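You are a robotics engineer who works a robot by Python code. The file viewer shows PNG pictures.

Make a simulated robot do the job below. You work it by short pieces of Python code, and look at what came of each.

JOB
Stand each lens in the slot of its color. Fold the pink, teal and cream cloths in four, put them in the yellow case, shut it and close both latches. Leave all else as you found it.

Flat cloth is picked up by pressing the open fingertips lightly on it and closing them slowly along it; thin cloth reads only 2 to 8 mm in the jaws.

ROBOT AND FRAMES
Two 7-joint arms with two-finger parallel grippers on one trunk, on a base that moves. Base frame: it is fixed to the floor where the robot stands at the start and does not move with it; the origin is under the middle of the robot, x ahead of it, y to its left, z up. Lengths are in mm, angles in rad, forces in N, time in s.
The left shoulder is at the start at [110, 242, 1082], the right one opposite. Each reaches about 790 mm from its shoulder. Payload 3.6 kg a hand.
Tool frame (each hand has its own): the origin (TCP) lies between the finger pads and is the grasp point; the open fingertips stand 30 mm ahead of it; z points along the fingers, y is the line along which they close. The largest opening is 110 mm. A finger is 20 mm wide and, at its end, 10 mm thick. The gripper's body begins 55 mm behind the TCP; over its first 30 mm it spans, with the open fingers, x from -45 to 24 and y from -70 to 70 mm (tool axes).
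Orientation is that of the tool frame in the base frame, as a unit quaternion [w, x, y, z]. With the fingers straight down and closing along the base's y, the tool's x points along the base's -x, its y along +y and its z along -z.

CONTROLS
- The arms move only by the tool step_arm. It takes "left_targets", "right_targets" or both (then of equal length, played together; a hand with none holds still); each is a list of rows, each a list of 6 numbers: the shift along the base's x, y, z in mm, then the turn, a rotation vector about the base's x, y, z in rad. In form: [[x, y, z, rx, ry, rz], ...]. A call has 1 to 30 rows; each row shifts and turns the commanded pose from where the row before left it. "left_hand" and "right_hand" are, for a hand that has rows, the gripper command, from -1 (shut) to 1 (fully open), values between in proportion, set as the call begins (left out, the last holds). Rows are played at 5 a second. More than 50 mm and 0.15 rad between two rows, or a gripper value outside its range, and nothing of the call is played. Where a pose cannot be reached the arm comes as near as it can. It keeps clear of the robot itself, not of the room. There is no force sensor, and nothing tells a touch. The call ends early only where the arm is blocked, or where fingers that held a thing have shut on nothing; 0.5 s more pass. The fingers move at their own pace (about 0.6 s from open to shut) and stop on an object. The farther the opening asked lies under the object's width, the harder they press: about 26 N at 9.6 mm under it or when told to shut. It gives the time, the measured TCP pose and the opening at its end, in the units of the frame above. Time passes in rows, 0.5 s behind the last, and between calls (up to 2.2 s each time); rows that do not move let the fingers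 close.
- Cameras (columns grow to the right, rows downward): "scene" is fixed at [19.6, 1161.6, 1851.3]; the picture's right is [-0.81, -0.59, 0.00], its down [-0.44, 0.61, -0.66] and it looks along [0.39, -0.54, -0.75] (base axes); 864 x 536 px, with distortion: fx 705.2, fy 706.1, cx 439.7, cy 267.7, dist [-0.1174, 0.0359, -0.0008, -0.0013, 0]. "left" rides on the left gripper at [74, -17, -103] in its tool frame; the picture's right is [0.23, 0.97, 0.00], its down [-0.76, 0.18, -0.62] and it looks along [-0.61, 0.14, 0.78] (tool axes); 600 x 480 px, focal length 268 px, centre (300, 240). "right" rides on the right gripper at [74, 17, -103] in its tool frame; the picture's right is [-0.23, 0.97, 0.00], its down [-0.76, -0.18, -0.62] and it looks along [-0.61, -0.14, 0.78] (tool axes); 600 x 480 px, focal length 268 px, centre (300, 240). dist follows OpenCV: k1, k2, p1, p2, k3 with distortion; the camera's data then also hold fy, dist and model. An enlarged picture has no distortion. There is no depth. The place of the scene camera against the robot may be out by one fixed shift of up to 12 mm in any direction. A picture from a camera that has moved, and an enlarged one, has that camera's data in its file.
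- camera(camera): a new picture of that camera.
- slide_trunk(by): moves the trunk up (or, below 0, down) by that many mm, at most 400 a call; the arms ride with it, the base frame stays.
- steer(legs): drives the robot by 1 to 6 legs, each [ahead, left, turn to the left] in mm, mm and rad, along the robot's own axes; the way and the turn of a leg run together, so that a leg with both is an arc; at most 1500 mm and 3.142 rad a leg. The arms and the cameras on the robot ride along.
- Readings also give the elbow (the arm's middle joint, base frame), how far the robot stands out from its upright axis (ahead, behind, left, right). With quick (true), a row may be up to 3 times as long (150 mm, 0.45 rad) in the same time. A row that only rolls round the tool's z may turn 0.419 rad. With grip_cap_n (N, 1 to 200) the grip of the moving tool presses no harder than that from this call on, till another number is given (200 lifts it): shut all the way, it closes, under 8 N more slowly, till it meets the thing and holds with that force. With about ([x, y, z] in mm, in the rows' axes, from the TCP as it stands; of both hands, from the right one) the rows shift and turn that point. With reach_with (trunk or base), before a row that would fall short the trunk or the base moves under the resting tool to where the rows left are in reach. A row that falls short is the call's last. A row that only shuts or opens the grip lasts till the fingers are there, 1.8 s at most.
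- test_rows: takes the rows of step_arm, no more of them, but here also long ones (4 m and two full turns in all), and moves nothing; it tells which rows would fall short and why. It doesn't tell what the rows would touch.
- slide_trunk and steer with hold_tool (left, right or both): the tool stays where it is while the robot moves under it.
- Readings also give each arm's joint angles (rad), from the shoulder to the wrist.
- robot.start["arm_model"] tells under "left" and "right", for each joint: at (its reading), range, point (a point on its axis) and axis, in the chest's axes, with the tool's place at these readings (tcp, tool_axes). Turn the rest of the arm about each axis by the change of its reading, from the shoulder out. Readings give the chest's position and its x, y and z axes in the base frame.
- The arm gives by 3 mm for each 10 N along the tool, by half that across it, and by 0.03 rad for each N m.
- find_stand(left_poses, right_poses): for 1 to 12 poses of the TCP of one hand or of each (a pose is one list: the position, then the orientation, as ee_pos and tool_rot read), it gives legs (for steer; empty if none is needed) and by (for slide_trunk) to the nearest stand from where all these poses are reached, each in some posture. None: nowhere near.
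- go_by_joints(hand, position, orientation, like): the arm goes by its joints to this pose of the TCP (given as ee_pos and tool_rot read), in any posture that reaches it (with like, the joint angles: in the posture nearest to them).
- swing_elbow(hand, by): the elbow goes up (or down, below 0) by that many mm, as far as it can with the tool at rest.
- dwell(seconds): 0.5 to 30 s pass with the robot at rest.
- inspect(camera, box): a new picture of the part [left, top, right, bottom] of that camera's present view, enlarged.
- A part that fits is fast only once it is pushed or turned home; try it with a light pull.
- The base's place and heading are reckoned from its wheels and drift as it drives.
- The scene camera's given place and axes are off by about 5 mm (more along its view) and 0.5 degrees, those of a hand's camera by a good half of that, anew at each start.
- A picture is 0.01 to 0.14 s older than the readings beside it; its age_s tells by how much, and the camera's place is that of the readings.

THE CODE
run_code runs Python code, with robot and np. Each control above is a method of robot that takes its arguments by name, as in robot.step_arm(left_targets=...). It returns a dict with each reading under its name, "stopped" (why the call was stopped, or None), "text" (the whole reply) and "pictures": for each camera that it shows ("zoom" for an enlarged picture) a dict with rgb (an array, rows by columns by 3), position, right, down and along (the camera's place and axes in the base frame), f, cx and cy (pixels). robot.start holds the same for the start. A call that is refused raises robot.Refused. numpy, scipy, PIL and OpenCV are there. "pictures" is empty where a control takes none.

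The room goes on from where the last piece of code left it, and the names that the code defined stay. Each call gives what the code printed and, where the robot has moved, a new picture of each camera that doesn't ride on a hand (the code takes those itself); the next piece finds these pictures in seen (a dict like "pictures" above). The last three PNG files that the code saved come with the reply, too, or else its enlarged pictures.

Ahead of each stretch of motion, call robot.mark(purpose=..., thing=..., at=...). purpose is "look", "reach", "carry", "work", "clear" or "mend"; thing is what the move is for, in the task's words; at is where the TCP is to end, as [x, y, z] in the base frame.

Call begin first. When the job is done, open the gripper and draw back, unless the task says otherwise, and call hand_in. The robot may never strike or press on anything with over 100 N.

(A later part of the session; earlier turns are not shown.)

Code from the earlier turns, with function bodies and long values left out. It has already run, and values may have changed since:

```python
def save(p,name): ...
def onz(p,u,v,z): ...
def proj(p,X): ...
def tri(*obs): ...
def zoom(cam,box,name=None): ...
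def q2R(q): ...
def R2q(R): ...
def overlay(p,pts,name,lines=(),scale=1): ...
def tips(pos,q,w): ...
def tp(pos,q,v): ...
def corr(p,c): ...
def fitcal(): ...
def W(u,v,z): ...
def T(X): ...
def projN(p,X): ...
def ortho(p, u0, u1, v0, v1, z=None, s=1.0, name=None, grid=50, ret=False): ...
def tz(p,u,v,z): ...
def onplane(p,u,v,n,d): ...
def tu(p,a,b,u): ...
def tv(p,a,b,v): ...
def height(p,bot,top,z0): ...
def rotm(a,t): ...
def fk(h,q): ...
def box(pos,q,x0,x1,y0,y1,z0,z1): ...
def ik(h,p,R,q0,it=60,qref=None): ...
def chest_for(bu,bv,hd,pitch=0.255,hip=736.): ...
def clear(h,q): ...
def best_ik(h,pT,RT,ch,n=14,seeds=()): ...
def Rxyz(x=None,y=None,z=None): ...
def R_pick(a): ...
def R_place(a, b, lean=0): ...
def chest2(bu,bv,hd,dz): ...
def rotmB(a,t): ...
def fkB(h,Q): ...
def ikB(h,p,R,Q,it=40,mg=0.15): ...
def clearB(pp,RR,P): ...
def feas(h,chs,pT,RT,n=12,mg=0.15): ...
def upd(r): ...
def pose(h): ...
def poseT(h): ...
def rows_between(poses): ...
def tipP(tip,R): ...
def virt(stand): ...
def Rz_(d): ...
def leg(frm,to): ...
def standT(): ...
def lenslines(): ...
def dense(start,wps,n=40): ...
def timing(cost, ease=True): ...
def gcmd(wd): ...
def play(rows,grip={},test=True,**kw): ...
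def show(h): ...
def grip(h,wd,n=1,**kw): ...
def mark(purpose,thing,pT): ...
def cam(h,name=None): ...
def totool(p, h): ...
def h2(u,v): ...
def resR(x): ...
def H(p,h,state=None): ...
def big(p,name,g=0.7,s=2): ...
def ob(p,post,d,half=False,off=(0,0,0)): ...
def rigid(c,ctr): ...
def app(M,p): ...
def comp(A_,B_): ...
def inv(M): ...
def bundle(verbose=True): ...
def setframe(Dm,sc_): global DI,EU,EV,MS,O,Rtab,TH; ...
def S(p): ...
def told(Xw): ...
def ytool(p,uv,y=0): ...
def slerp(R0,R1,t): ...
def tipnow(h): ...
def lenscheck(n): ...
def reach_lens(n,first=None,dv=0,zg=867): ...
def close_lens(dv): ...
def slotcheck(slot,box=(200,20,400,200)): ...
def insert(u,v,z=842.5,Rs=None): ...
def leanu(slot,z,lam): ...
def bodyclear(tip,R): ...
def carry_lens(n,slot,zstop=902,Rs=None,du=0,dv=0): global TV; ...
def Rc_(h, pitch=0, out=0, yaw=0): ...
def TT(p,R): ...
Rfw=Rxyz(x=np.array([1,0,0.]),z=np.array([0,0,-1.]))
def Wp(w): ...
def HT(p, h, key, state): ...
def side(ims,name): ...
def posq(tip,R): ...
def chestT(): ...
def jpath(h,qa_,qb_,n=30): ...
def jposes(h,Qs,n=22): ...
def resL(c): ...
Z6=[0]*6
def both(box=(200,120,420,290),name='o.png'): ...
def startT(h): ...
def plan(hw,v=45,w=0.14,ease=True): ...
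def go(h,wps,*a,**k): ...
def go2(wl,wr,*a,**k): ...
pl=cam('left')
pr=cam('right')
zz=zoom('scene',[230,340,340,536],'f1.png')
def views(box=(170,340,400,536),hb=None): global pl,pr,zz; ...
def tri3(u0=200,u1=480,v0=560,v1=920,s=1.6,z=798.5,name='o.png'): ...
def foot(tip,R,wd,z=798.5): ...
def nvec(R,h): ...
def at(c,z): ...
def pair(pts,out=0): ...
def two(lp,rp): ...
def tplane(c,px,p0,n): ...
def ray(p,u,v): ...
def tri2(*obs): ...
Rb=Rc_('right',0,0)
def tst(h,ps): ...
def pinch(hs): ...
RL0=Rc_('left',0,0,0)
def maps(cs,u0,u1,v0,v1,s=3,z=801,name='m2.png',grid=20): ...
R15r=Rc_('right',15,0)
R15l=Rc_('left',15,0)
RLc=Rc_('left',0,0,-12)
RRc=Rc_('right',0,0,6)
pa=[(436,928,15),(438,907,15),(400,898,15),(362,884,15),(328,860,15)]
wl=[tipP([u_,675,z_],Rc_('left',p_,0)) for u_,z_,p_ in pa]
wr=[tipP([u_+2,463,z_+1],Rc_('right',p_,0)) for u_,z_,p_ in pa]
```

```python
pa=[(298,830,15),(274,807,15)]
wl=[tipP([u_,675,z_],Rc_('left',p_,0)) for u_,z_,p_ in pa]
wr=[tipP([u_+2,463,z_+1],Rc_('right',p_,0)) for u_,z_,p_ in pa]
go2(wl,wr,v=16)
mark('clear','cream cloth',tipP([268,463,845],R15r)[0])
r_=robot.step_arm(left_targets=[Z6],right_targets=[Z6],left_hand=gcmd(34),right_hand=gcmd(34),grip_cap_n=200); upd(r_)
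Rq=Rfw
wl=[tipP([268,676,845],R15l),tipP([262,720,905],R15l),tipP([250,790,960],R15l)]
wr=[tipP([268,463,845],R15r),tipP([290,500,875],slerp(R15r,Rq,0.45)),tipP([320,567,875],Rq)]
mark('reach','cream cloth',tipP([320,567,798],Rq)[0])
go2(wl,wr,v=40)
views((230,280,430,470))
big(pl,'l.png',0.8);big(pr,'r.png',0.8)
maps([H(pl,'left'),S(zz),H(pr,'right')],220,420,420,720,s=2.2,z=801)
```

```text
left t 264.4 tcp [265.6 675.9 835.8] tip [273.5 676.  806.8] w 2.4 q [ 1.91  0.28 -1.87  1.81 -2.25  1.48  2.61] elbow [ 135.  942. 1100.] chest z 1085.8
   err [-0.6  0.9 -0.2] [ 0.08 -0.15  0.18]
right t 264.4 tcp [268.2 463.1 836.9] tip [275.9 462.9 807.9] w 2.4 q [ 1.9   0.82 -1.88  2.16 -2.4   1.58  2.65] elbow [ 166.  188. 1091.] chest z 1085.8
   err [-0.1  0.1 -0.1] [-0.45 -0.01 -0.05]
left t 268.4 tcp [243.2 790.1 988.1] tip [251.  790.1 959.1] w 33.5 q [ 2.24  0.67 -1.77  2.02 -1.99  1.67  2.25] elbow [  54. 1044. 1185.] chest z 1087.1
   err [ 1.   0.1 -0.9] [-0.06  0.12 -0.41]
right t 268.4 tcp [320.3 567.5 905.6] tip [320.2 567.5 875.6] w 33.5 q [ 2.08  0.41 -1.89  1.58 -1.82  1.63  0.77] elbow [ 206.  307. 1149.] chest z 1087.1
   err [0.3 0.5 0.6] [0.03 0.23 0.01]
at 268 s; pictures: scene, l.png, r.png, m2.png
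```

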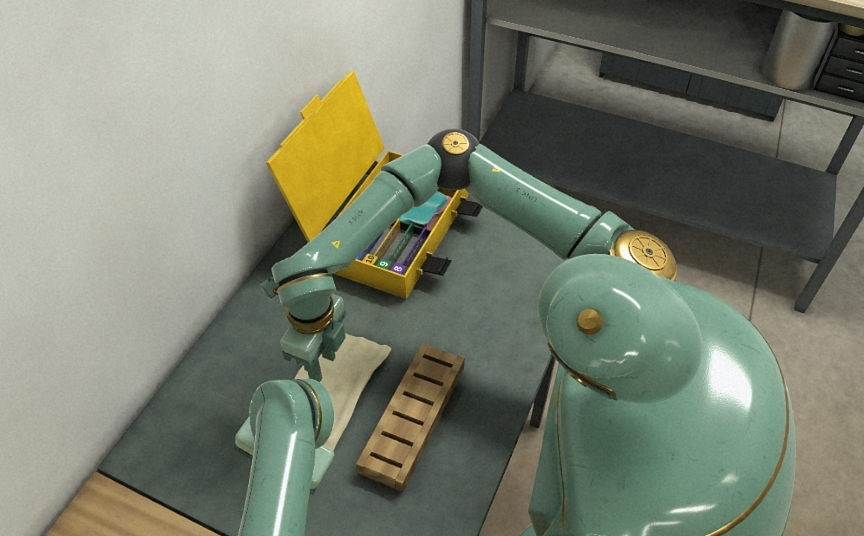

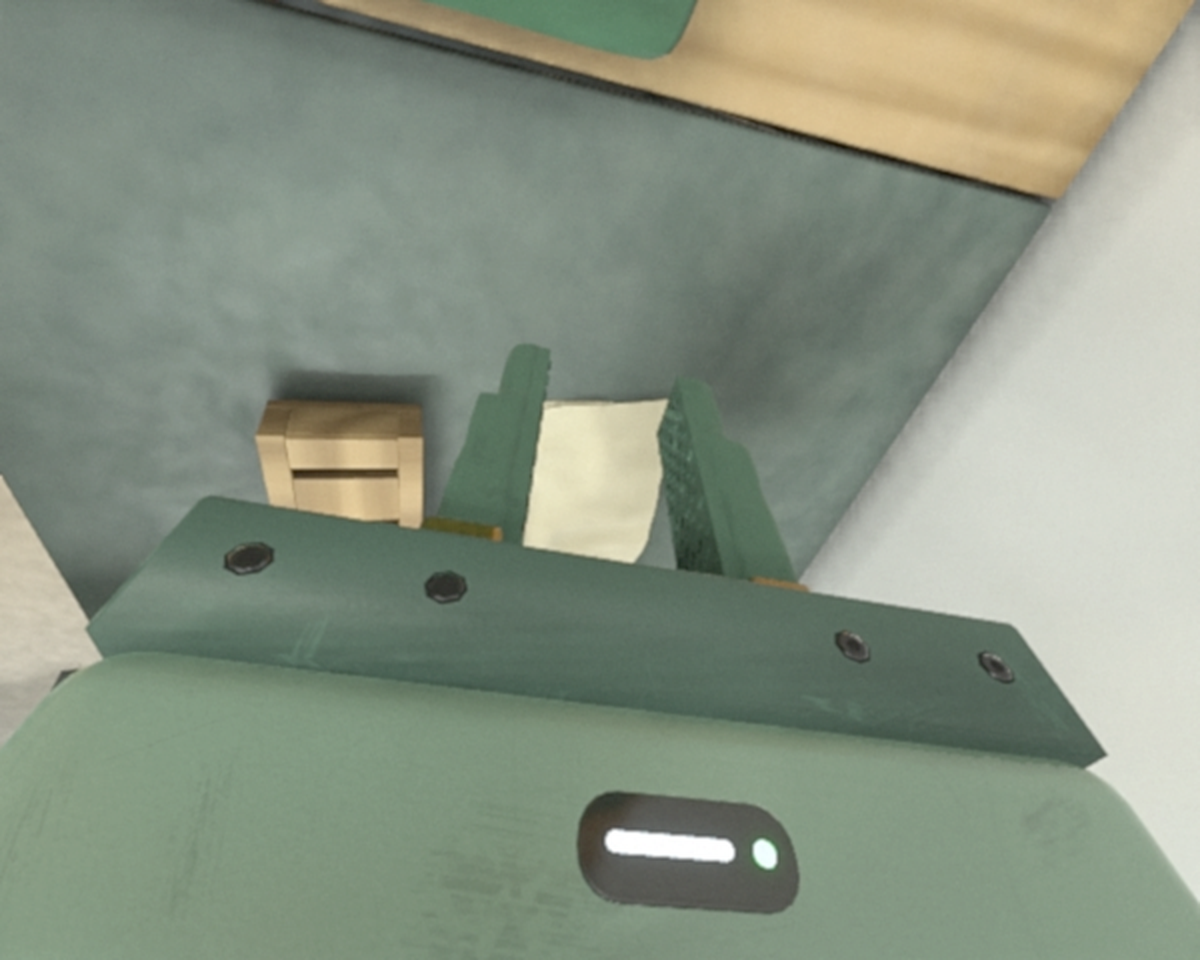

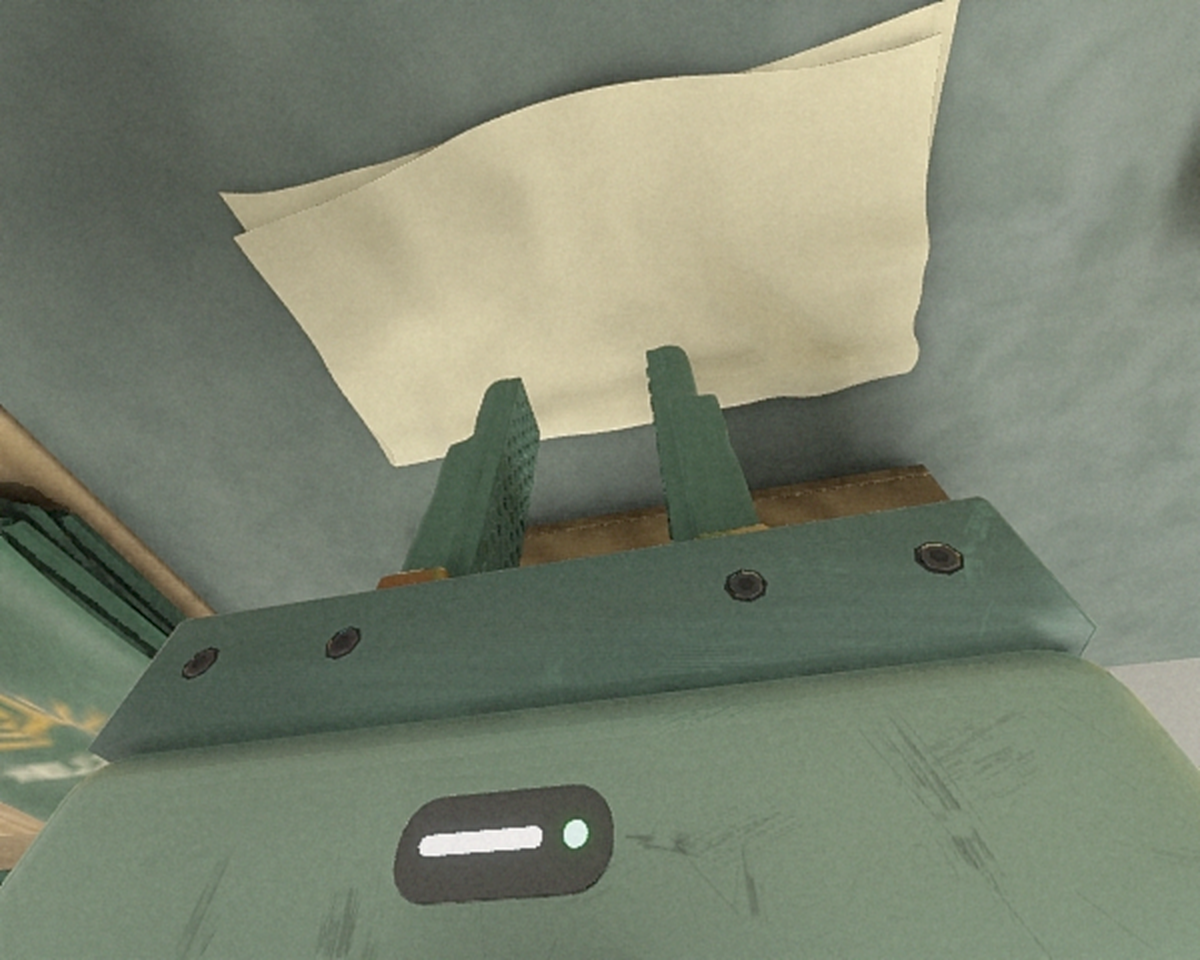

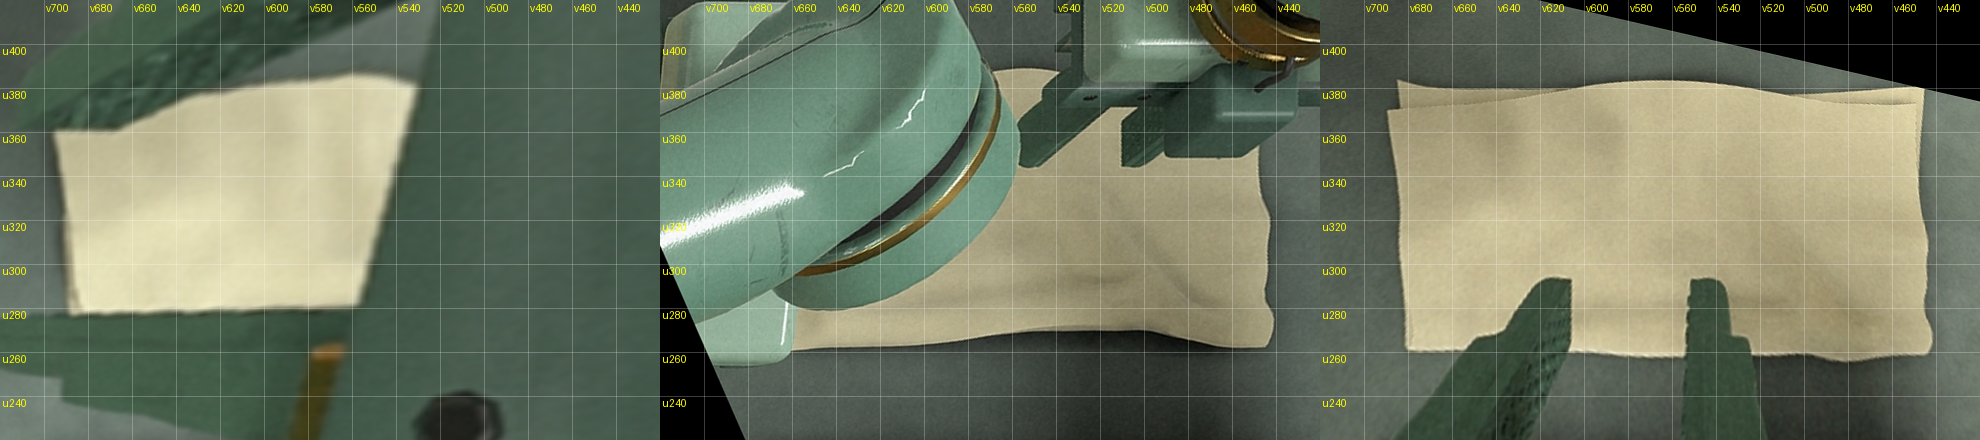

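```python
go('right',[tipP([322,559.5,815],Rq),tipP([322,559.5,797.2],Rq)],grip=52,v=22,grip_cap_n=200)
mark('work','cream cloth',tipP([322,559.5,860],Rq)[0])
pinch(['right'])
big(cam('right'),'c1.png',0.8)
go('right',[tipP([322,559.5,860],Rq)],v=15)
views((260,310,420,460))
big(pr,'r.png',0.8)
from PIL import Image
Image.open('c1.png').save('c3.png')
```

```text
right t 269.7 tcp [322.1 559.  829.4] tip [322.1 559.  799.4] w 51.6 q [ 1.93  0.41 -1.93  1.57 -1.9   1.5   0.83] elbow [ 212.  306. 1105.] chest z 1087.4
   err [ 0.1 -0.5  2.2] [-0.1   0.13  0.01]
right t 274.8 tcp [321.9 559.5 829.6] tip [322.  559.5 799.6] w 8.6 q [ 1.94  0.41 -1.93  1.58 -1.9   1.5   0.83] elbow [ 212.  306. 1105.] chest z 1087.2
right t 276.4 tcp [321.9 558.8 890. ] tip [321.9 558.8 860. ] w 3.0 q [ 2.05  0.43 -1.89  1.6  -1.84  1.6   0.78] elbow [ 207.  300. 1140.] chest z 1086.9
   err [-0.1 -0.7  0. ] [ 0.1  -0.13  0.12]
at 277 s; pictures: scene, f1.png, r.png, c3.png
```

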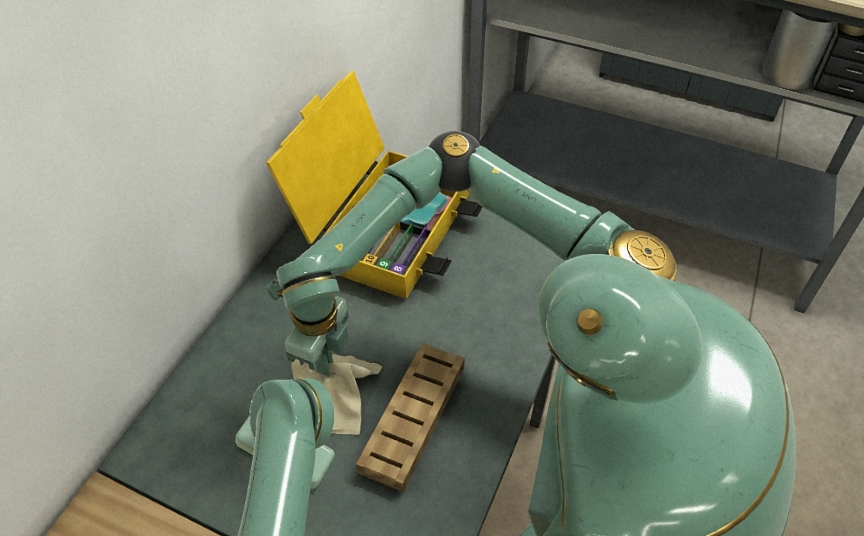

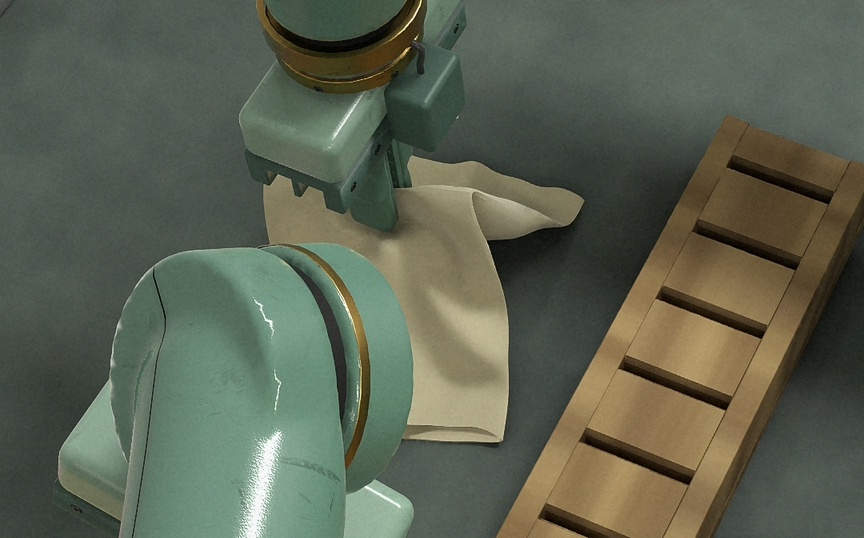

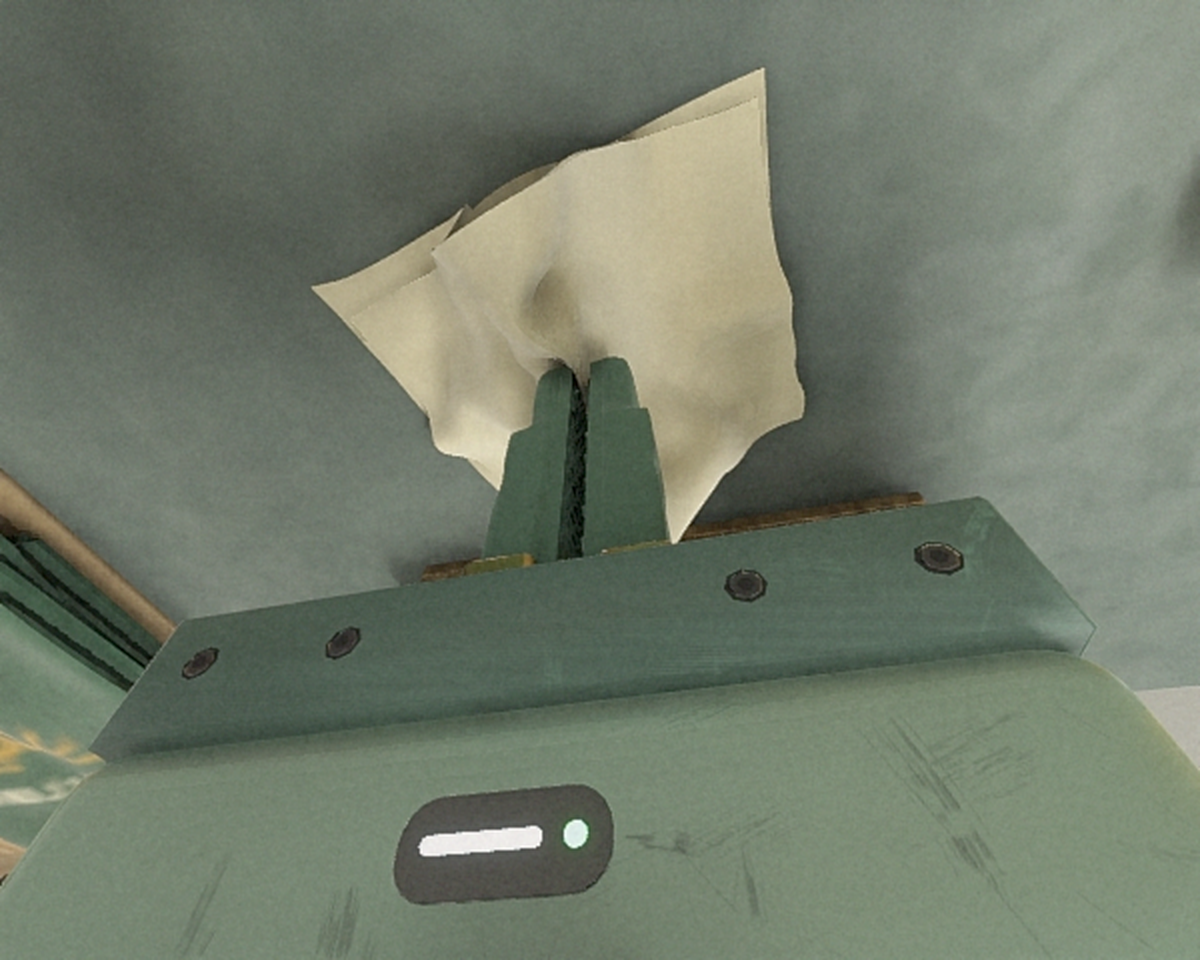

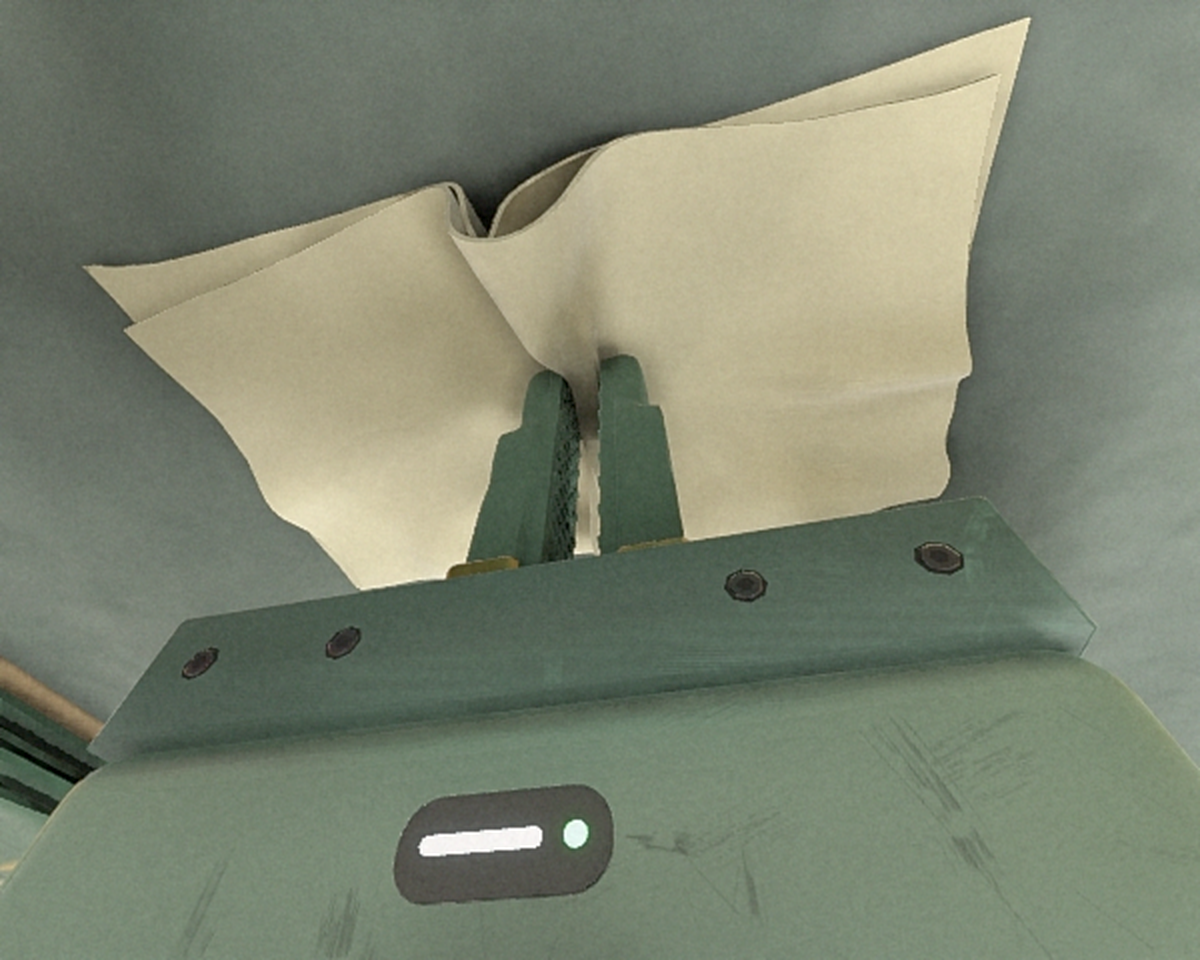

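```python
mark('carry','cream cloth',tipP([414,108,835],Rb)[0])
go('right',[tipP([322,559,920],Rq),tipP([305,535,972],Rq),tipP([275,440,982],slerp(Rq,Rb,0.3)),tipP([245,300,982],slerp(Rq,Rb,0.72)),tipP([230,190,977],Rb)],v=32)
views((400,140,500,280))
z4=zoom('right',(220,40,380,260),'c2.png')
big(pr,'r.png',0.8)
```

```text
right t 280.3 tcp [ 229.9  190.1 1006.2] tip [229.9 190.1 976.2] w 3.0 q [ 2.64  1.51 -2.04  1.95 -2.31  2.4   1.26] elbow [ -13.   61. 1105.] chest z 1086.6
   err [-0.1  0.1 -0.8] [ 0.    0.   -0.36]
at 281 s; pictures: scene, f1.png, c2.png, r.png
```

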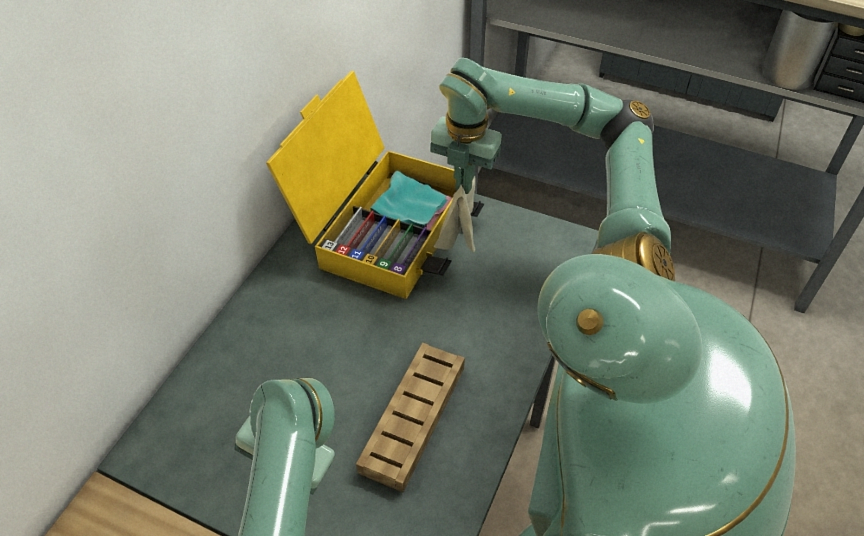

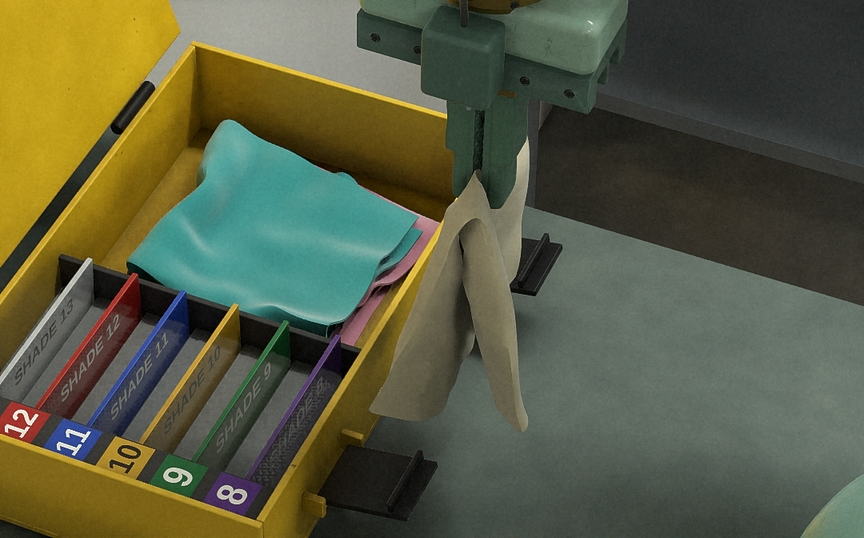

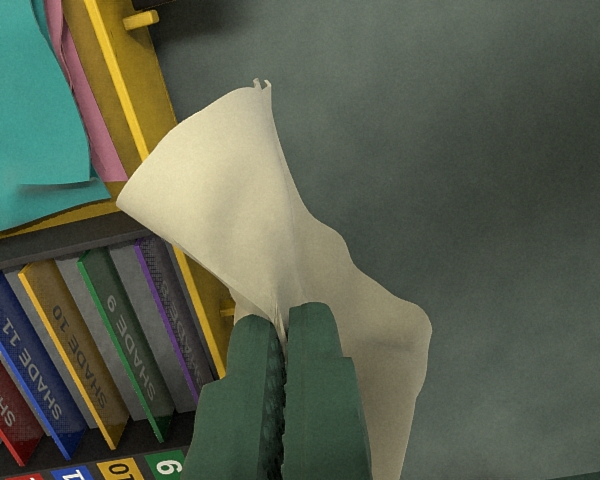

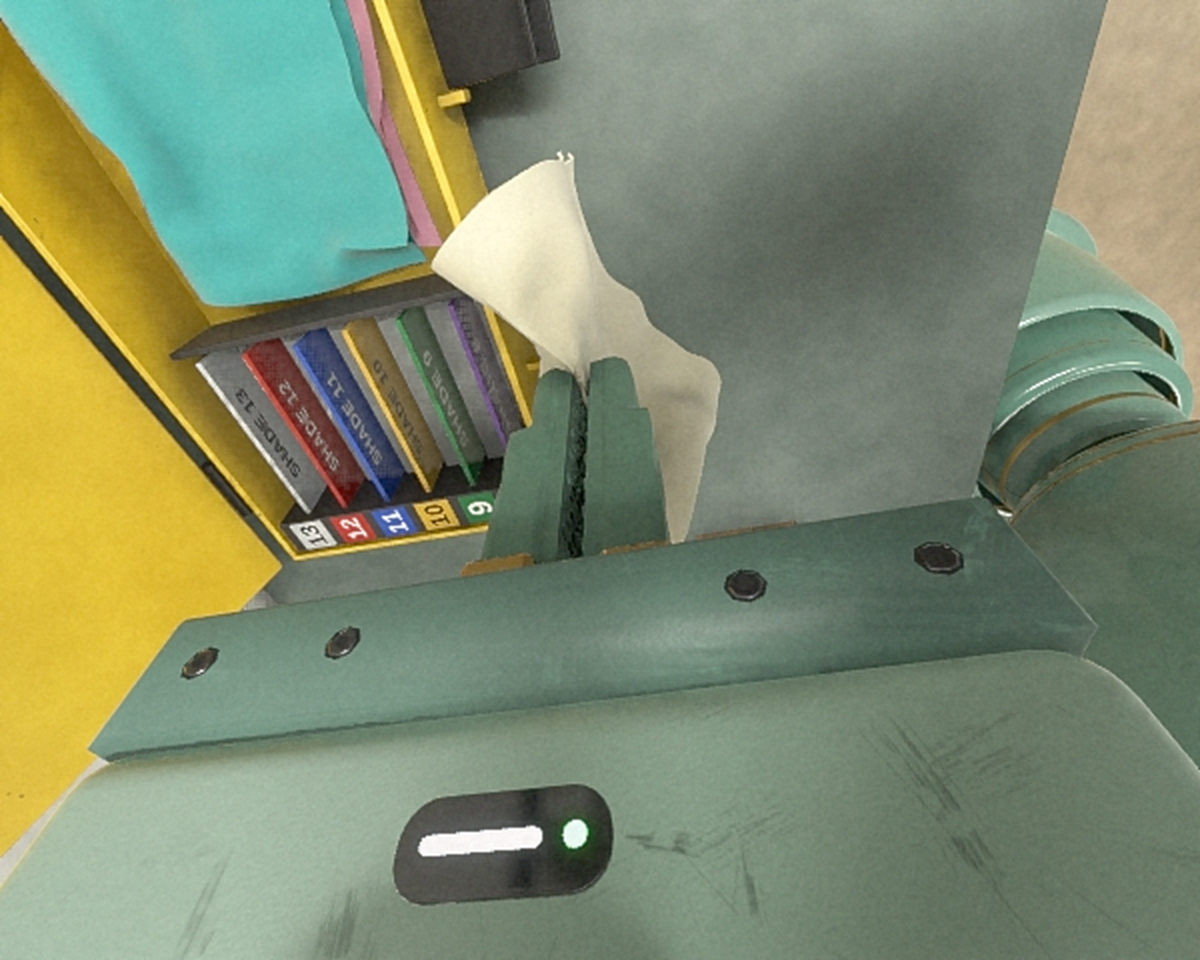

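```python
go('right',[tipP([225,120,962],Rb),tipP([255,108,945],Rb),tipP([295,108,930],Rb),tipP([332,108,903],Rb),tipP([355,108,880],Rb)],v=18)
views((390,150,490,250))
z4=zoom('right',(200,0,480,280),'c2.png')
big(pr,'r.png',0.8)
```

```text
right t 284.4 tcp [355.7 108.4 910.2] tip [355.5 108.4 880.2] w 3.0 q [ 2.19  1.23 -2.03  1.27 -2.    1.83  1.13] elbow [  67.   97. 1116.] chest z 1086.7
   err [0.7 0.4 0.2] [0.04 0.32 0.38]
at 285 s; pictures: scene, f1.png, c2.png, r.png
```

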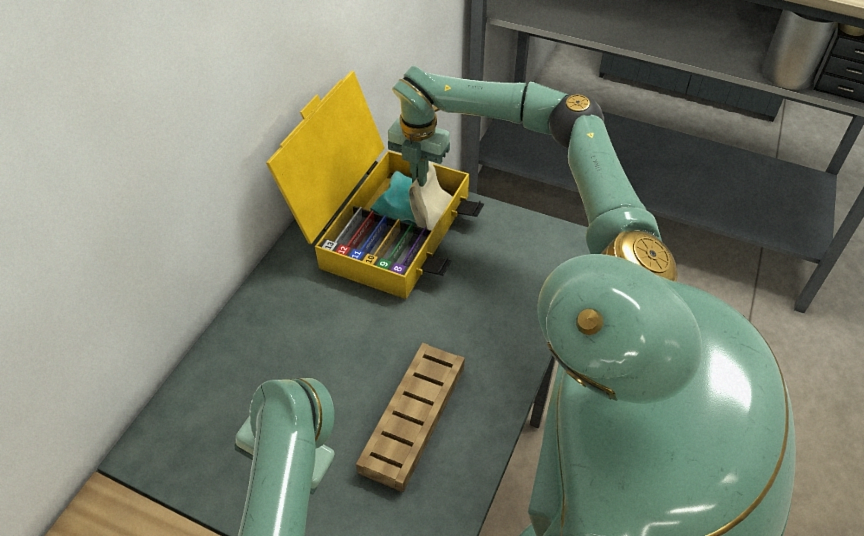

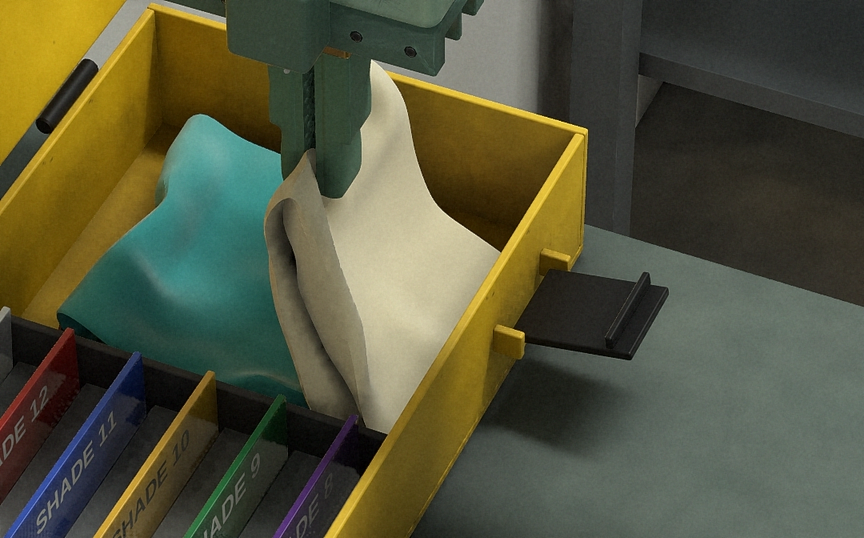

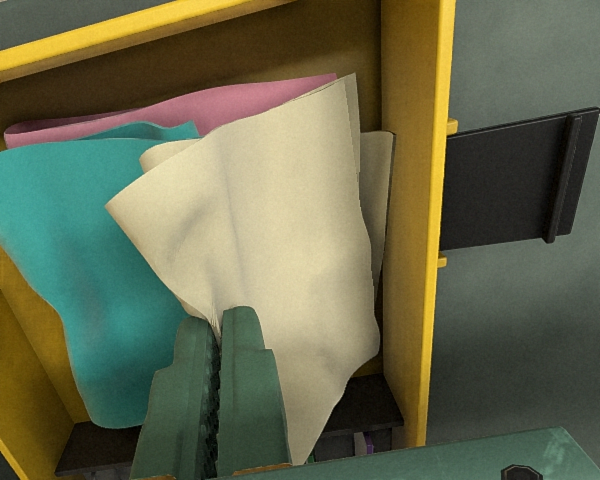

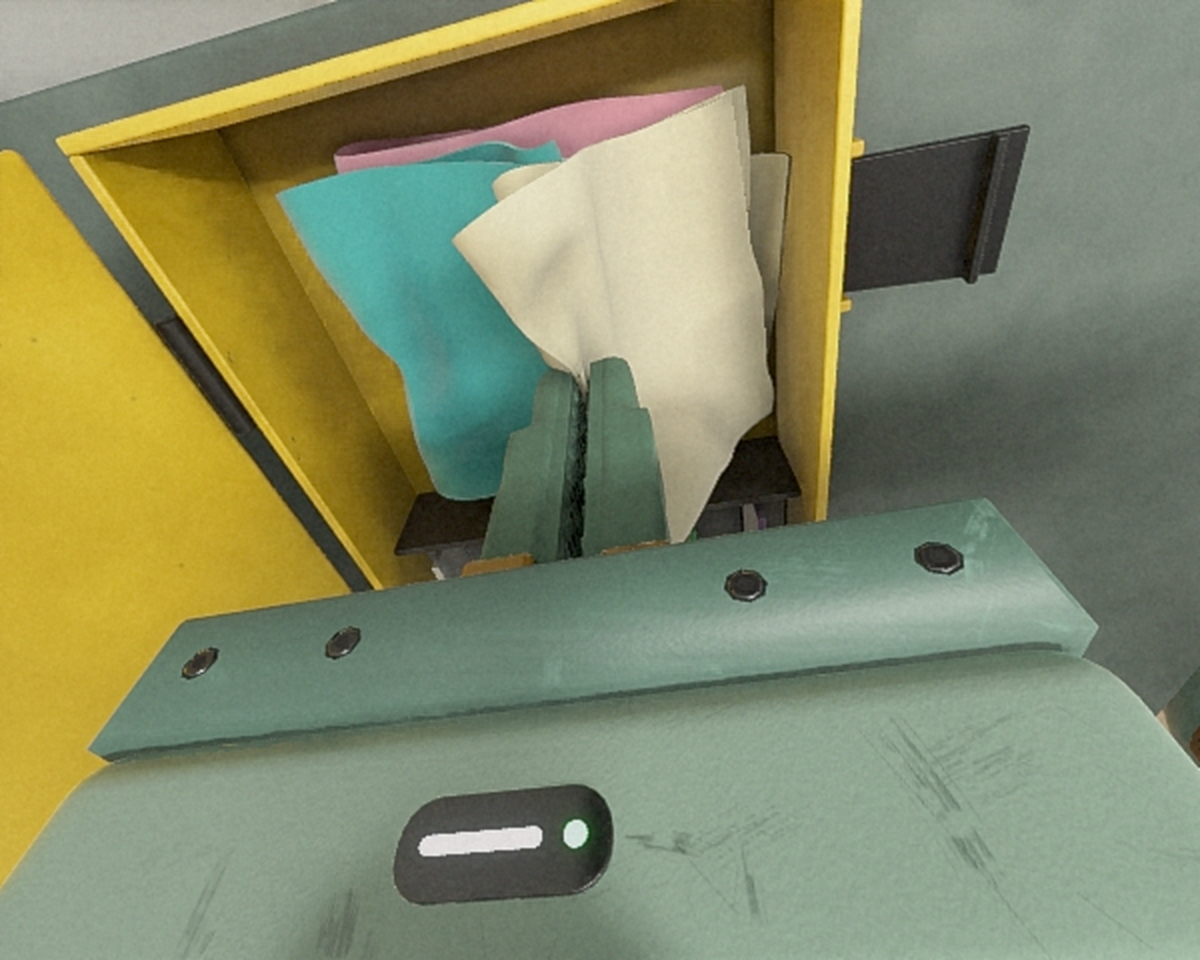

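```python
go('right',[tipP([382,108,860],Rb),tipP([400,108,843],Rb),tipP([409,108,831],Rb)],v=14)
mark('clear','cream cloth',tipP([385,105,905],Rb)[0])
r_=robot.step_arm(right_targets=[Z6],right_hand=gcmd(40),grip_cap_n=200); upd(r_); show('right')
views((370,150,480,250))
big(pr,'r.png',0.8)
```

```text
right t 286.7 tcp [408.9 107.6 860.8] tip [408.9 107.7 830.8] w 3.0 q [ 1.96  1.02 -1.97  0.91 -1.84  1.67  1.06] elbow [ 124.  139. 1095.] chest z 1086.6
   err [-0.1 -0.4 -0.2] [ 0.23 -0.11 -0.03]
right t 287.2 tcp [408.6 107.3 861.1] tip [408.6 107.4 831.1] w 40.2 q [ 1.96  1.02 -1.97  0.91 -1.84  1.67  1.05] elbow [ 123.  139. 1096.] chest z 1086.6
at 287 s; pictures: scene, o.png, f1.png, r.png
```

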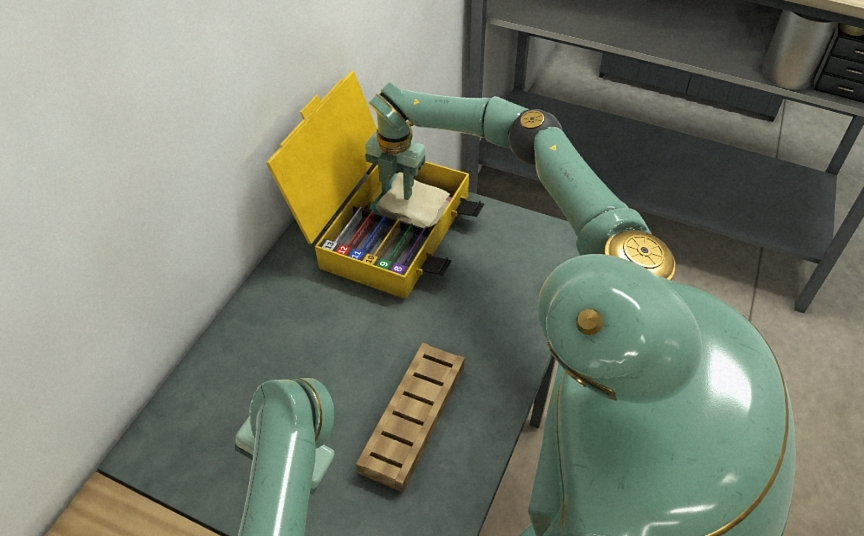

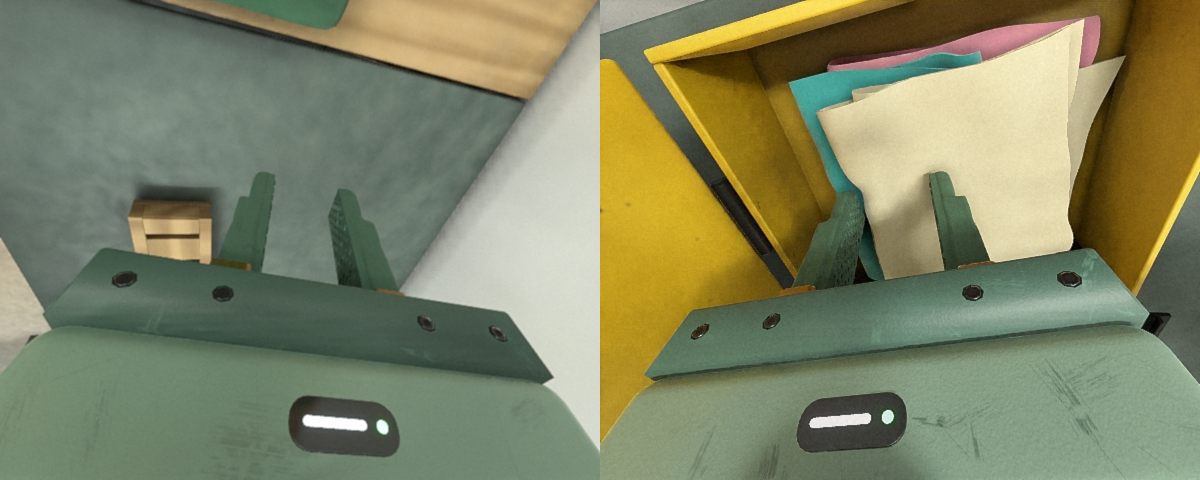

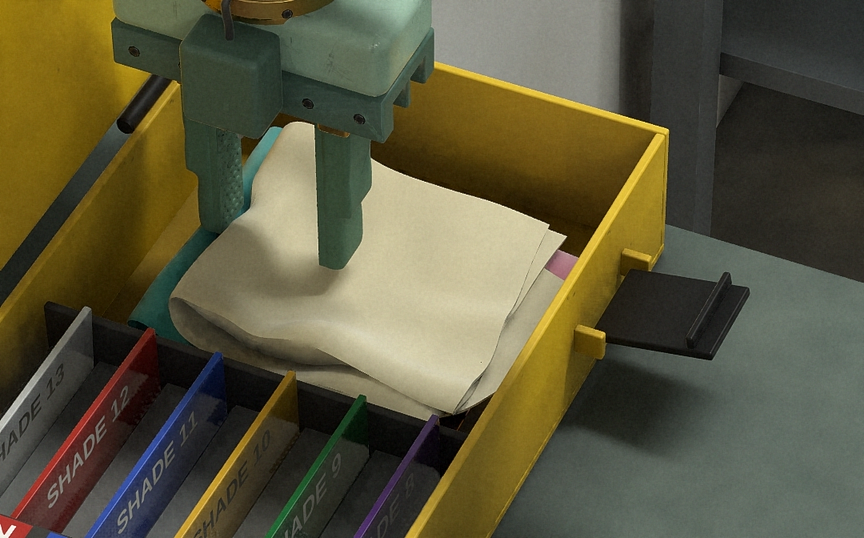

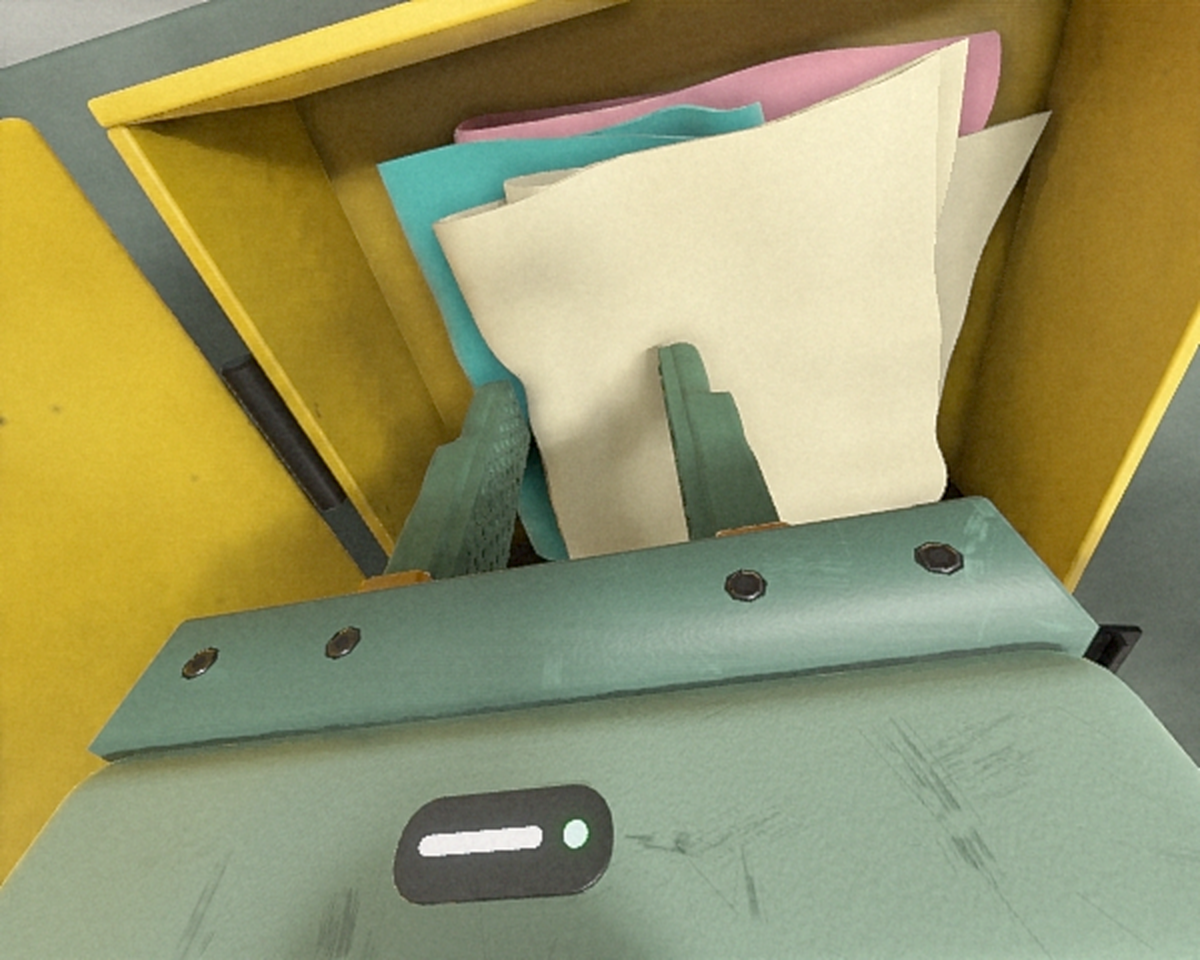

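```python
go('right',[tipP([406,108,868],Rb),tipP([385,108,915],Rb)],v=30)
views((370,150,480,250))
big(pr,'r.png',0.8)
z7=zoom('scene',(260,60,370,180),'c1.png')
ortho(H(pr,'right'),270,490,10,230,z=830,s=3.5,name='m.png',grid=20)
```

```text
right t 288.6 tcp [384.4 109.  945.1] tip [384.6 108.9 915.1] w 40.2 q [ 2.22  1.12 -2.02  1.09 -1.99  1.9   1.04] elbow [  93.  117. 1131.] chest z 1086.6
   err [-0.6  1.   0.1] [-0.2  -0.3  -0.19]
at 289 s; pictures: scene, r.png, c1.png, m.png
```

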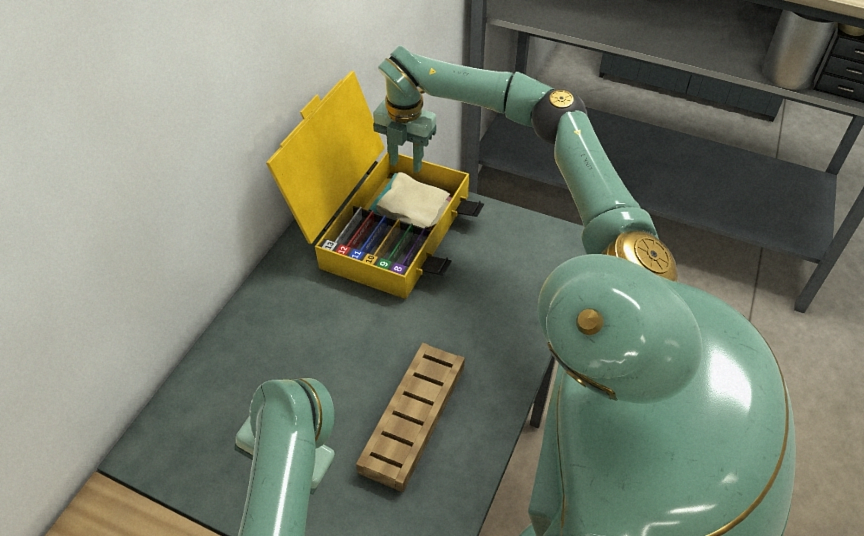

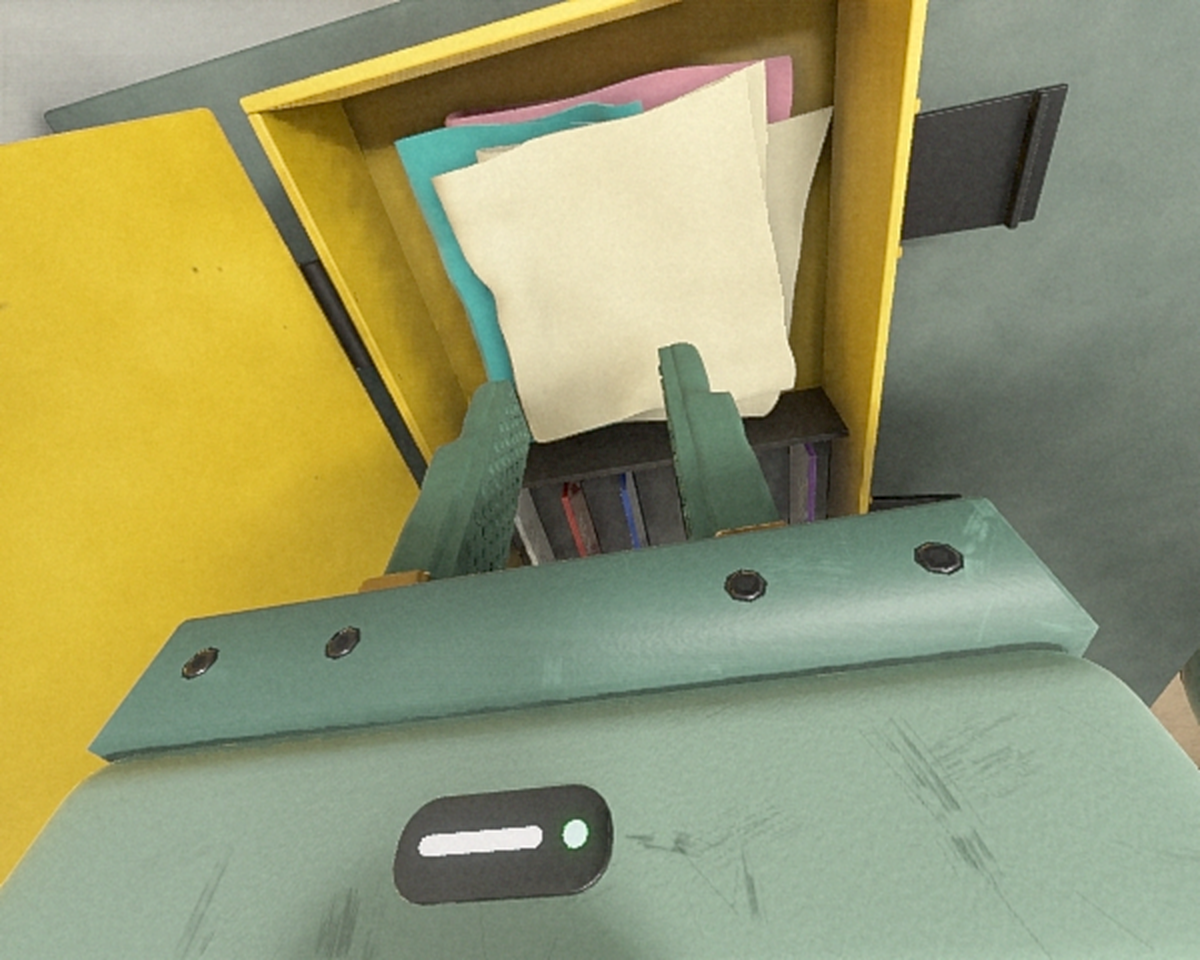

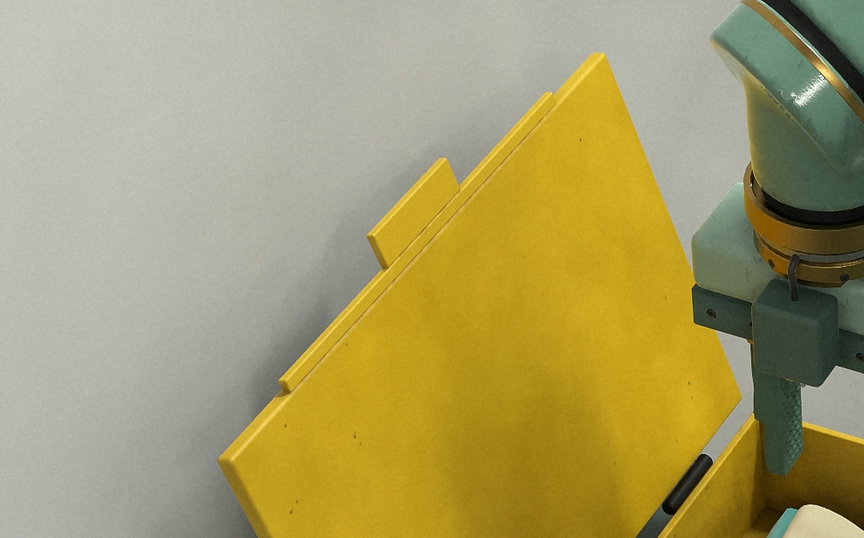

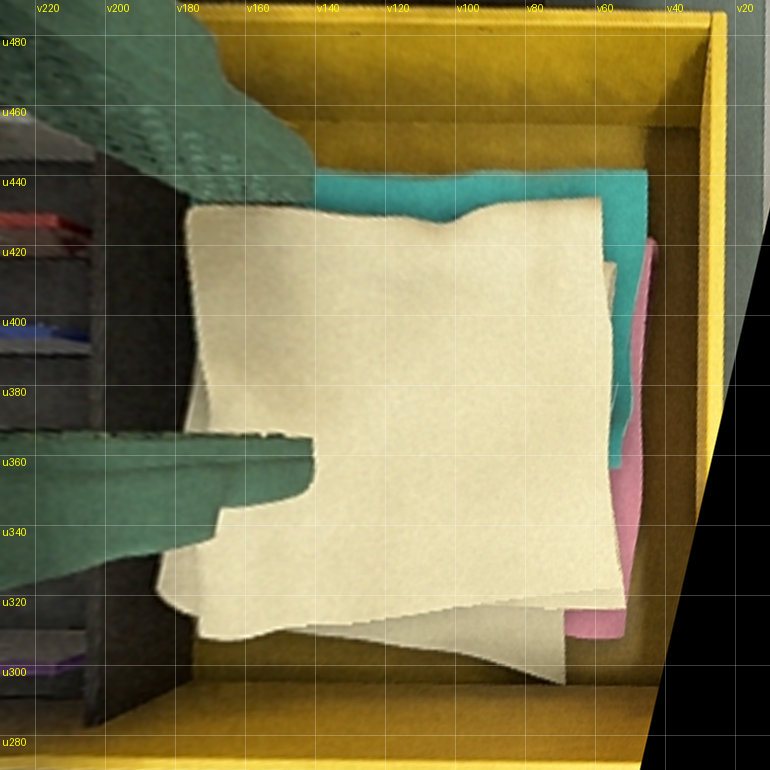

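```python
cz=S(zz); Hr=H(pr,'right')
Image.open('f1.png').save('c2.png')
c7=S(z7)
print('lid corners',tv(c7,232,462,333),tv(c7,219,459,333),tv(c7,603,55,24))
nlid=np.array([1,0,-0.325]); p0=np.array([479,0,866.])
for nm,px,off in [('lipL',(287,380),0),('lipR',(552,94),0),('tabL',(374,236),6),('tabR',(446,159),6),('tabLbase',(387,268),6),('cornL',(232,462),0),('cornR',(603,55),0)]:
    print(nm,tplane(c7,px,p0+[off,0,0],nlid))
print('hinge',tv(c7,670,510,95),tv(c7,707,459,62))
z8=zoom('right',(130,0,400,260),'c3.png')
```

```text
lid corners [ 538.64  333.   1045.5 ] [ 544.7   333.   1044.94] [ 541.02   24.   1043.66]
lipL [ 539.81  288.86 1053.09]
lipR [ 539.71   72.02 1052.81]
tabL [ 549.01  204.34 1062.96]
tabR [ 549.05  145.55 1063.09]
tabLbase [ 544.47  205.39 1048.99]
cornL [ 537.71  334.08 1046.65]
cornR [ 537.97   29.01 1047.43]
hinge [485.78  95.   849.94] [482.15  62.   857.37]
at 289 s; pictures: c2.png, c3.png
```

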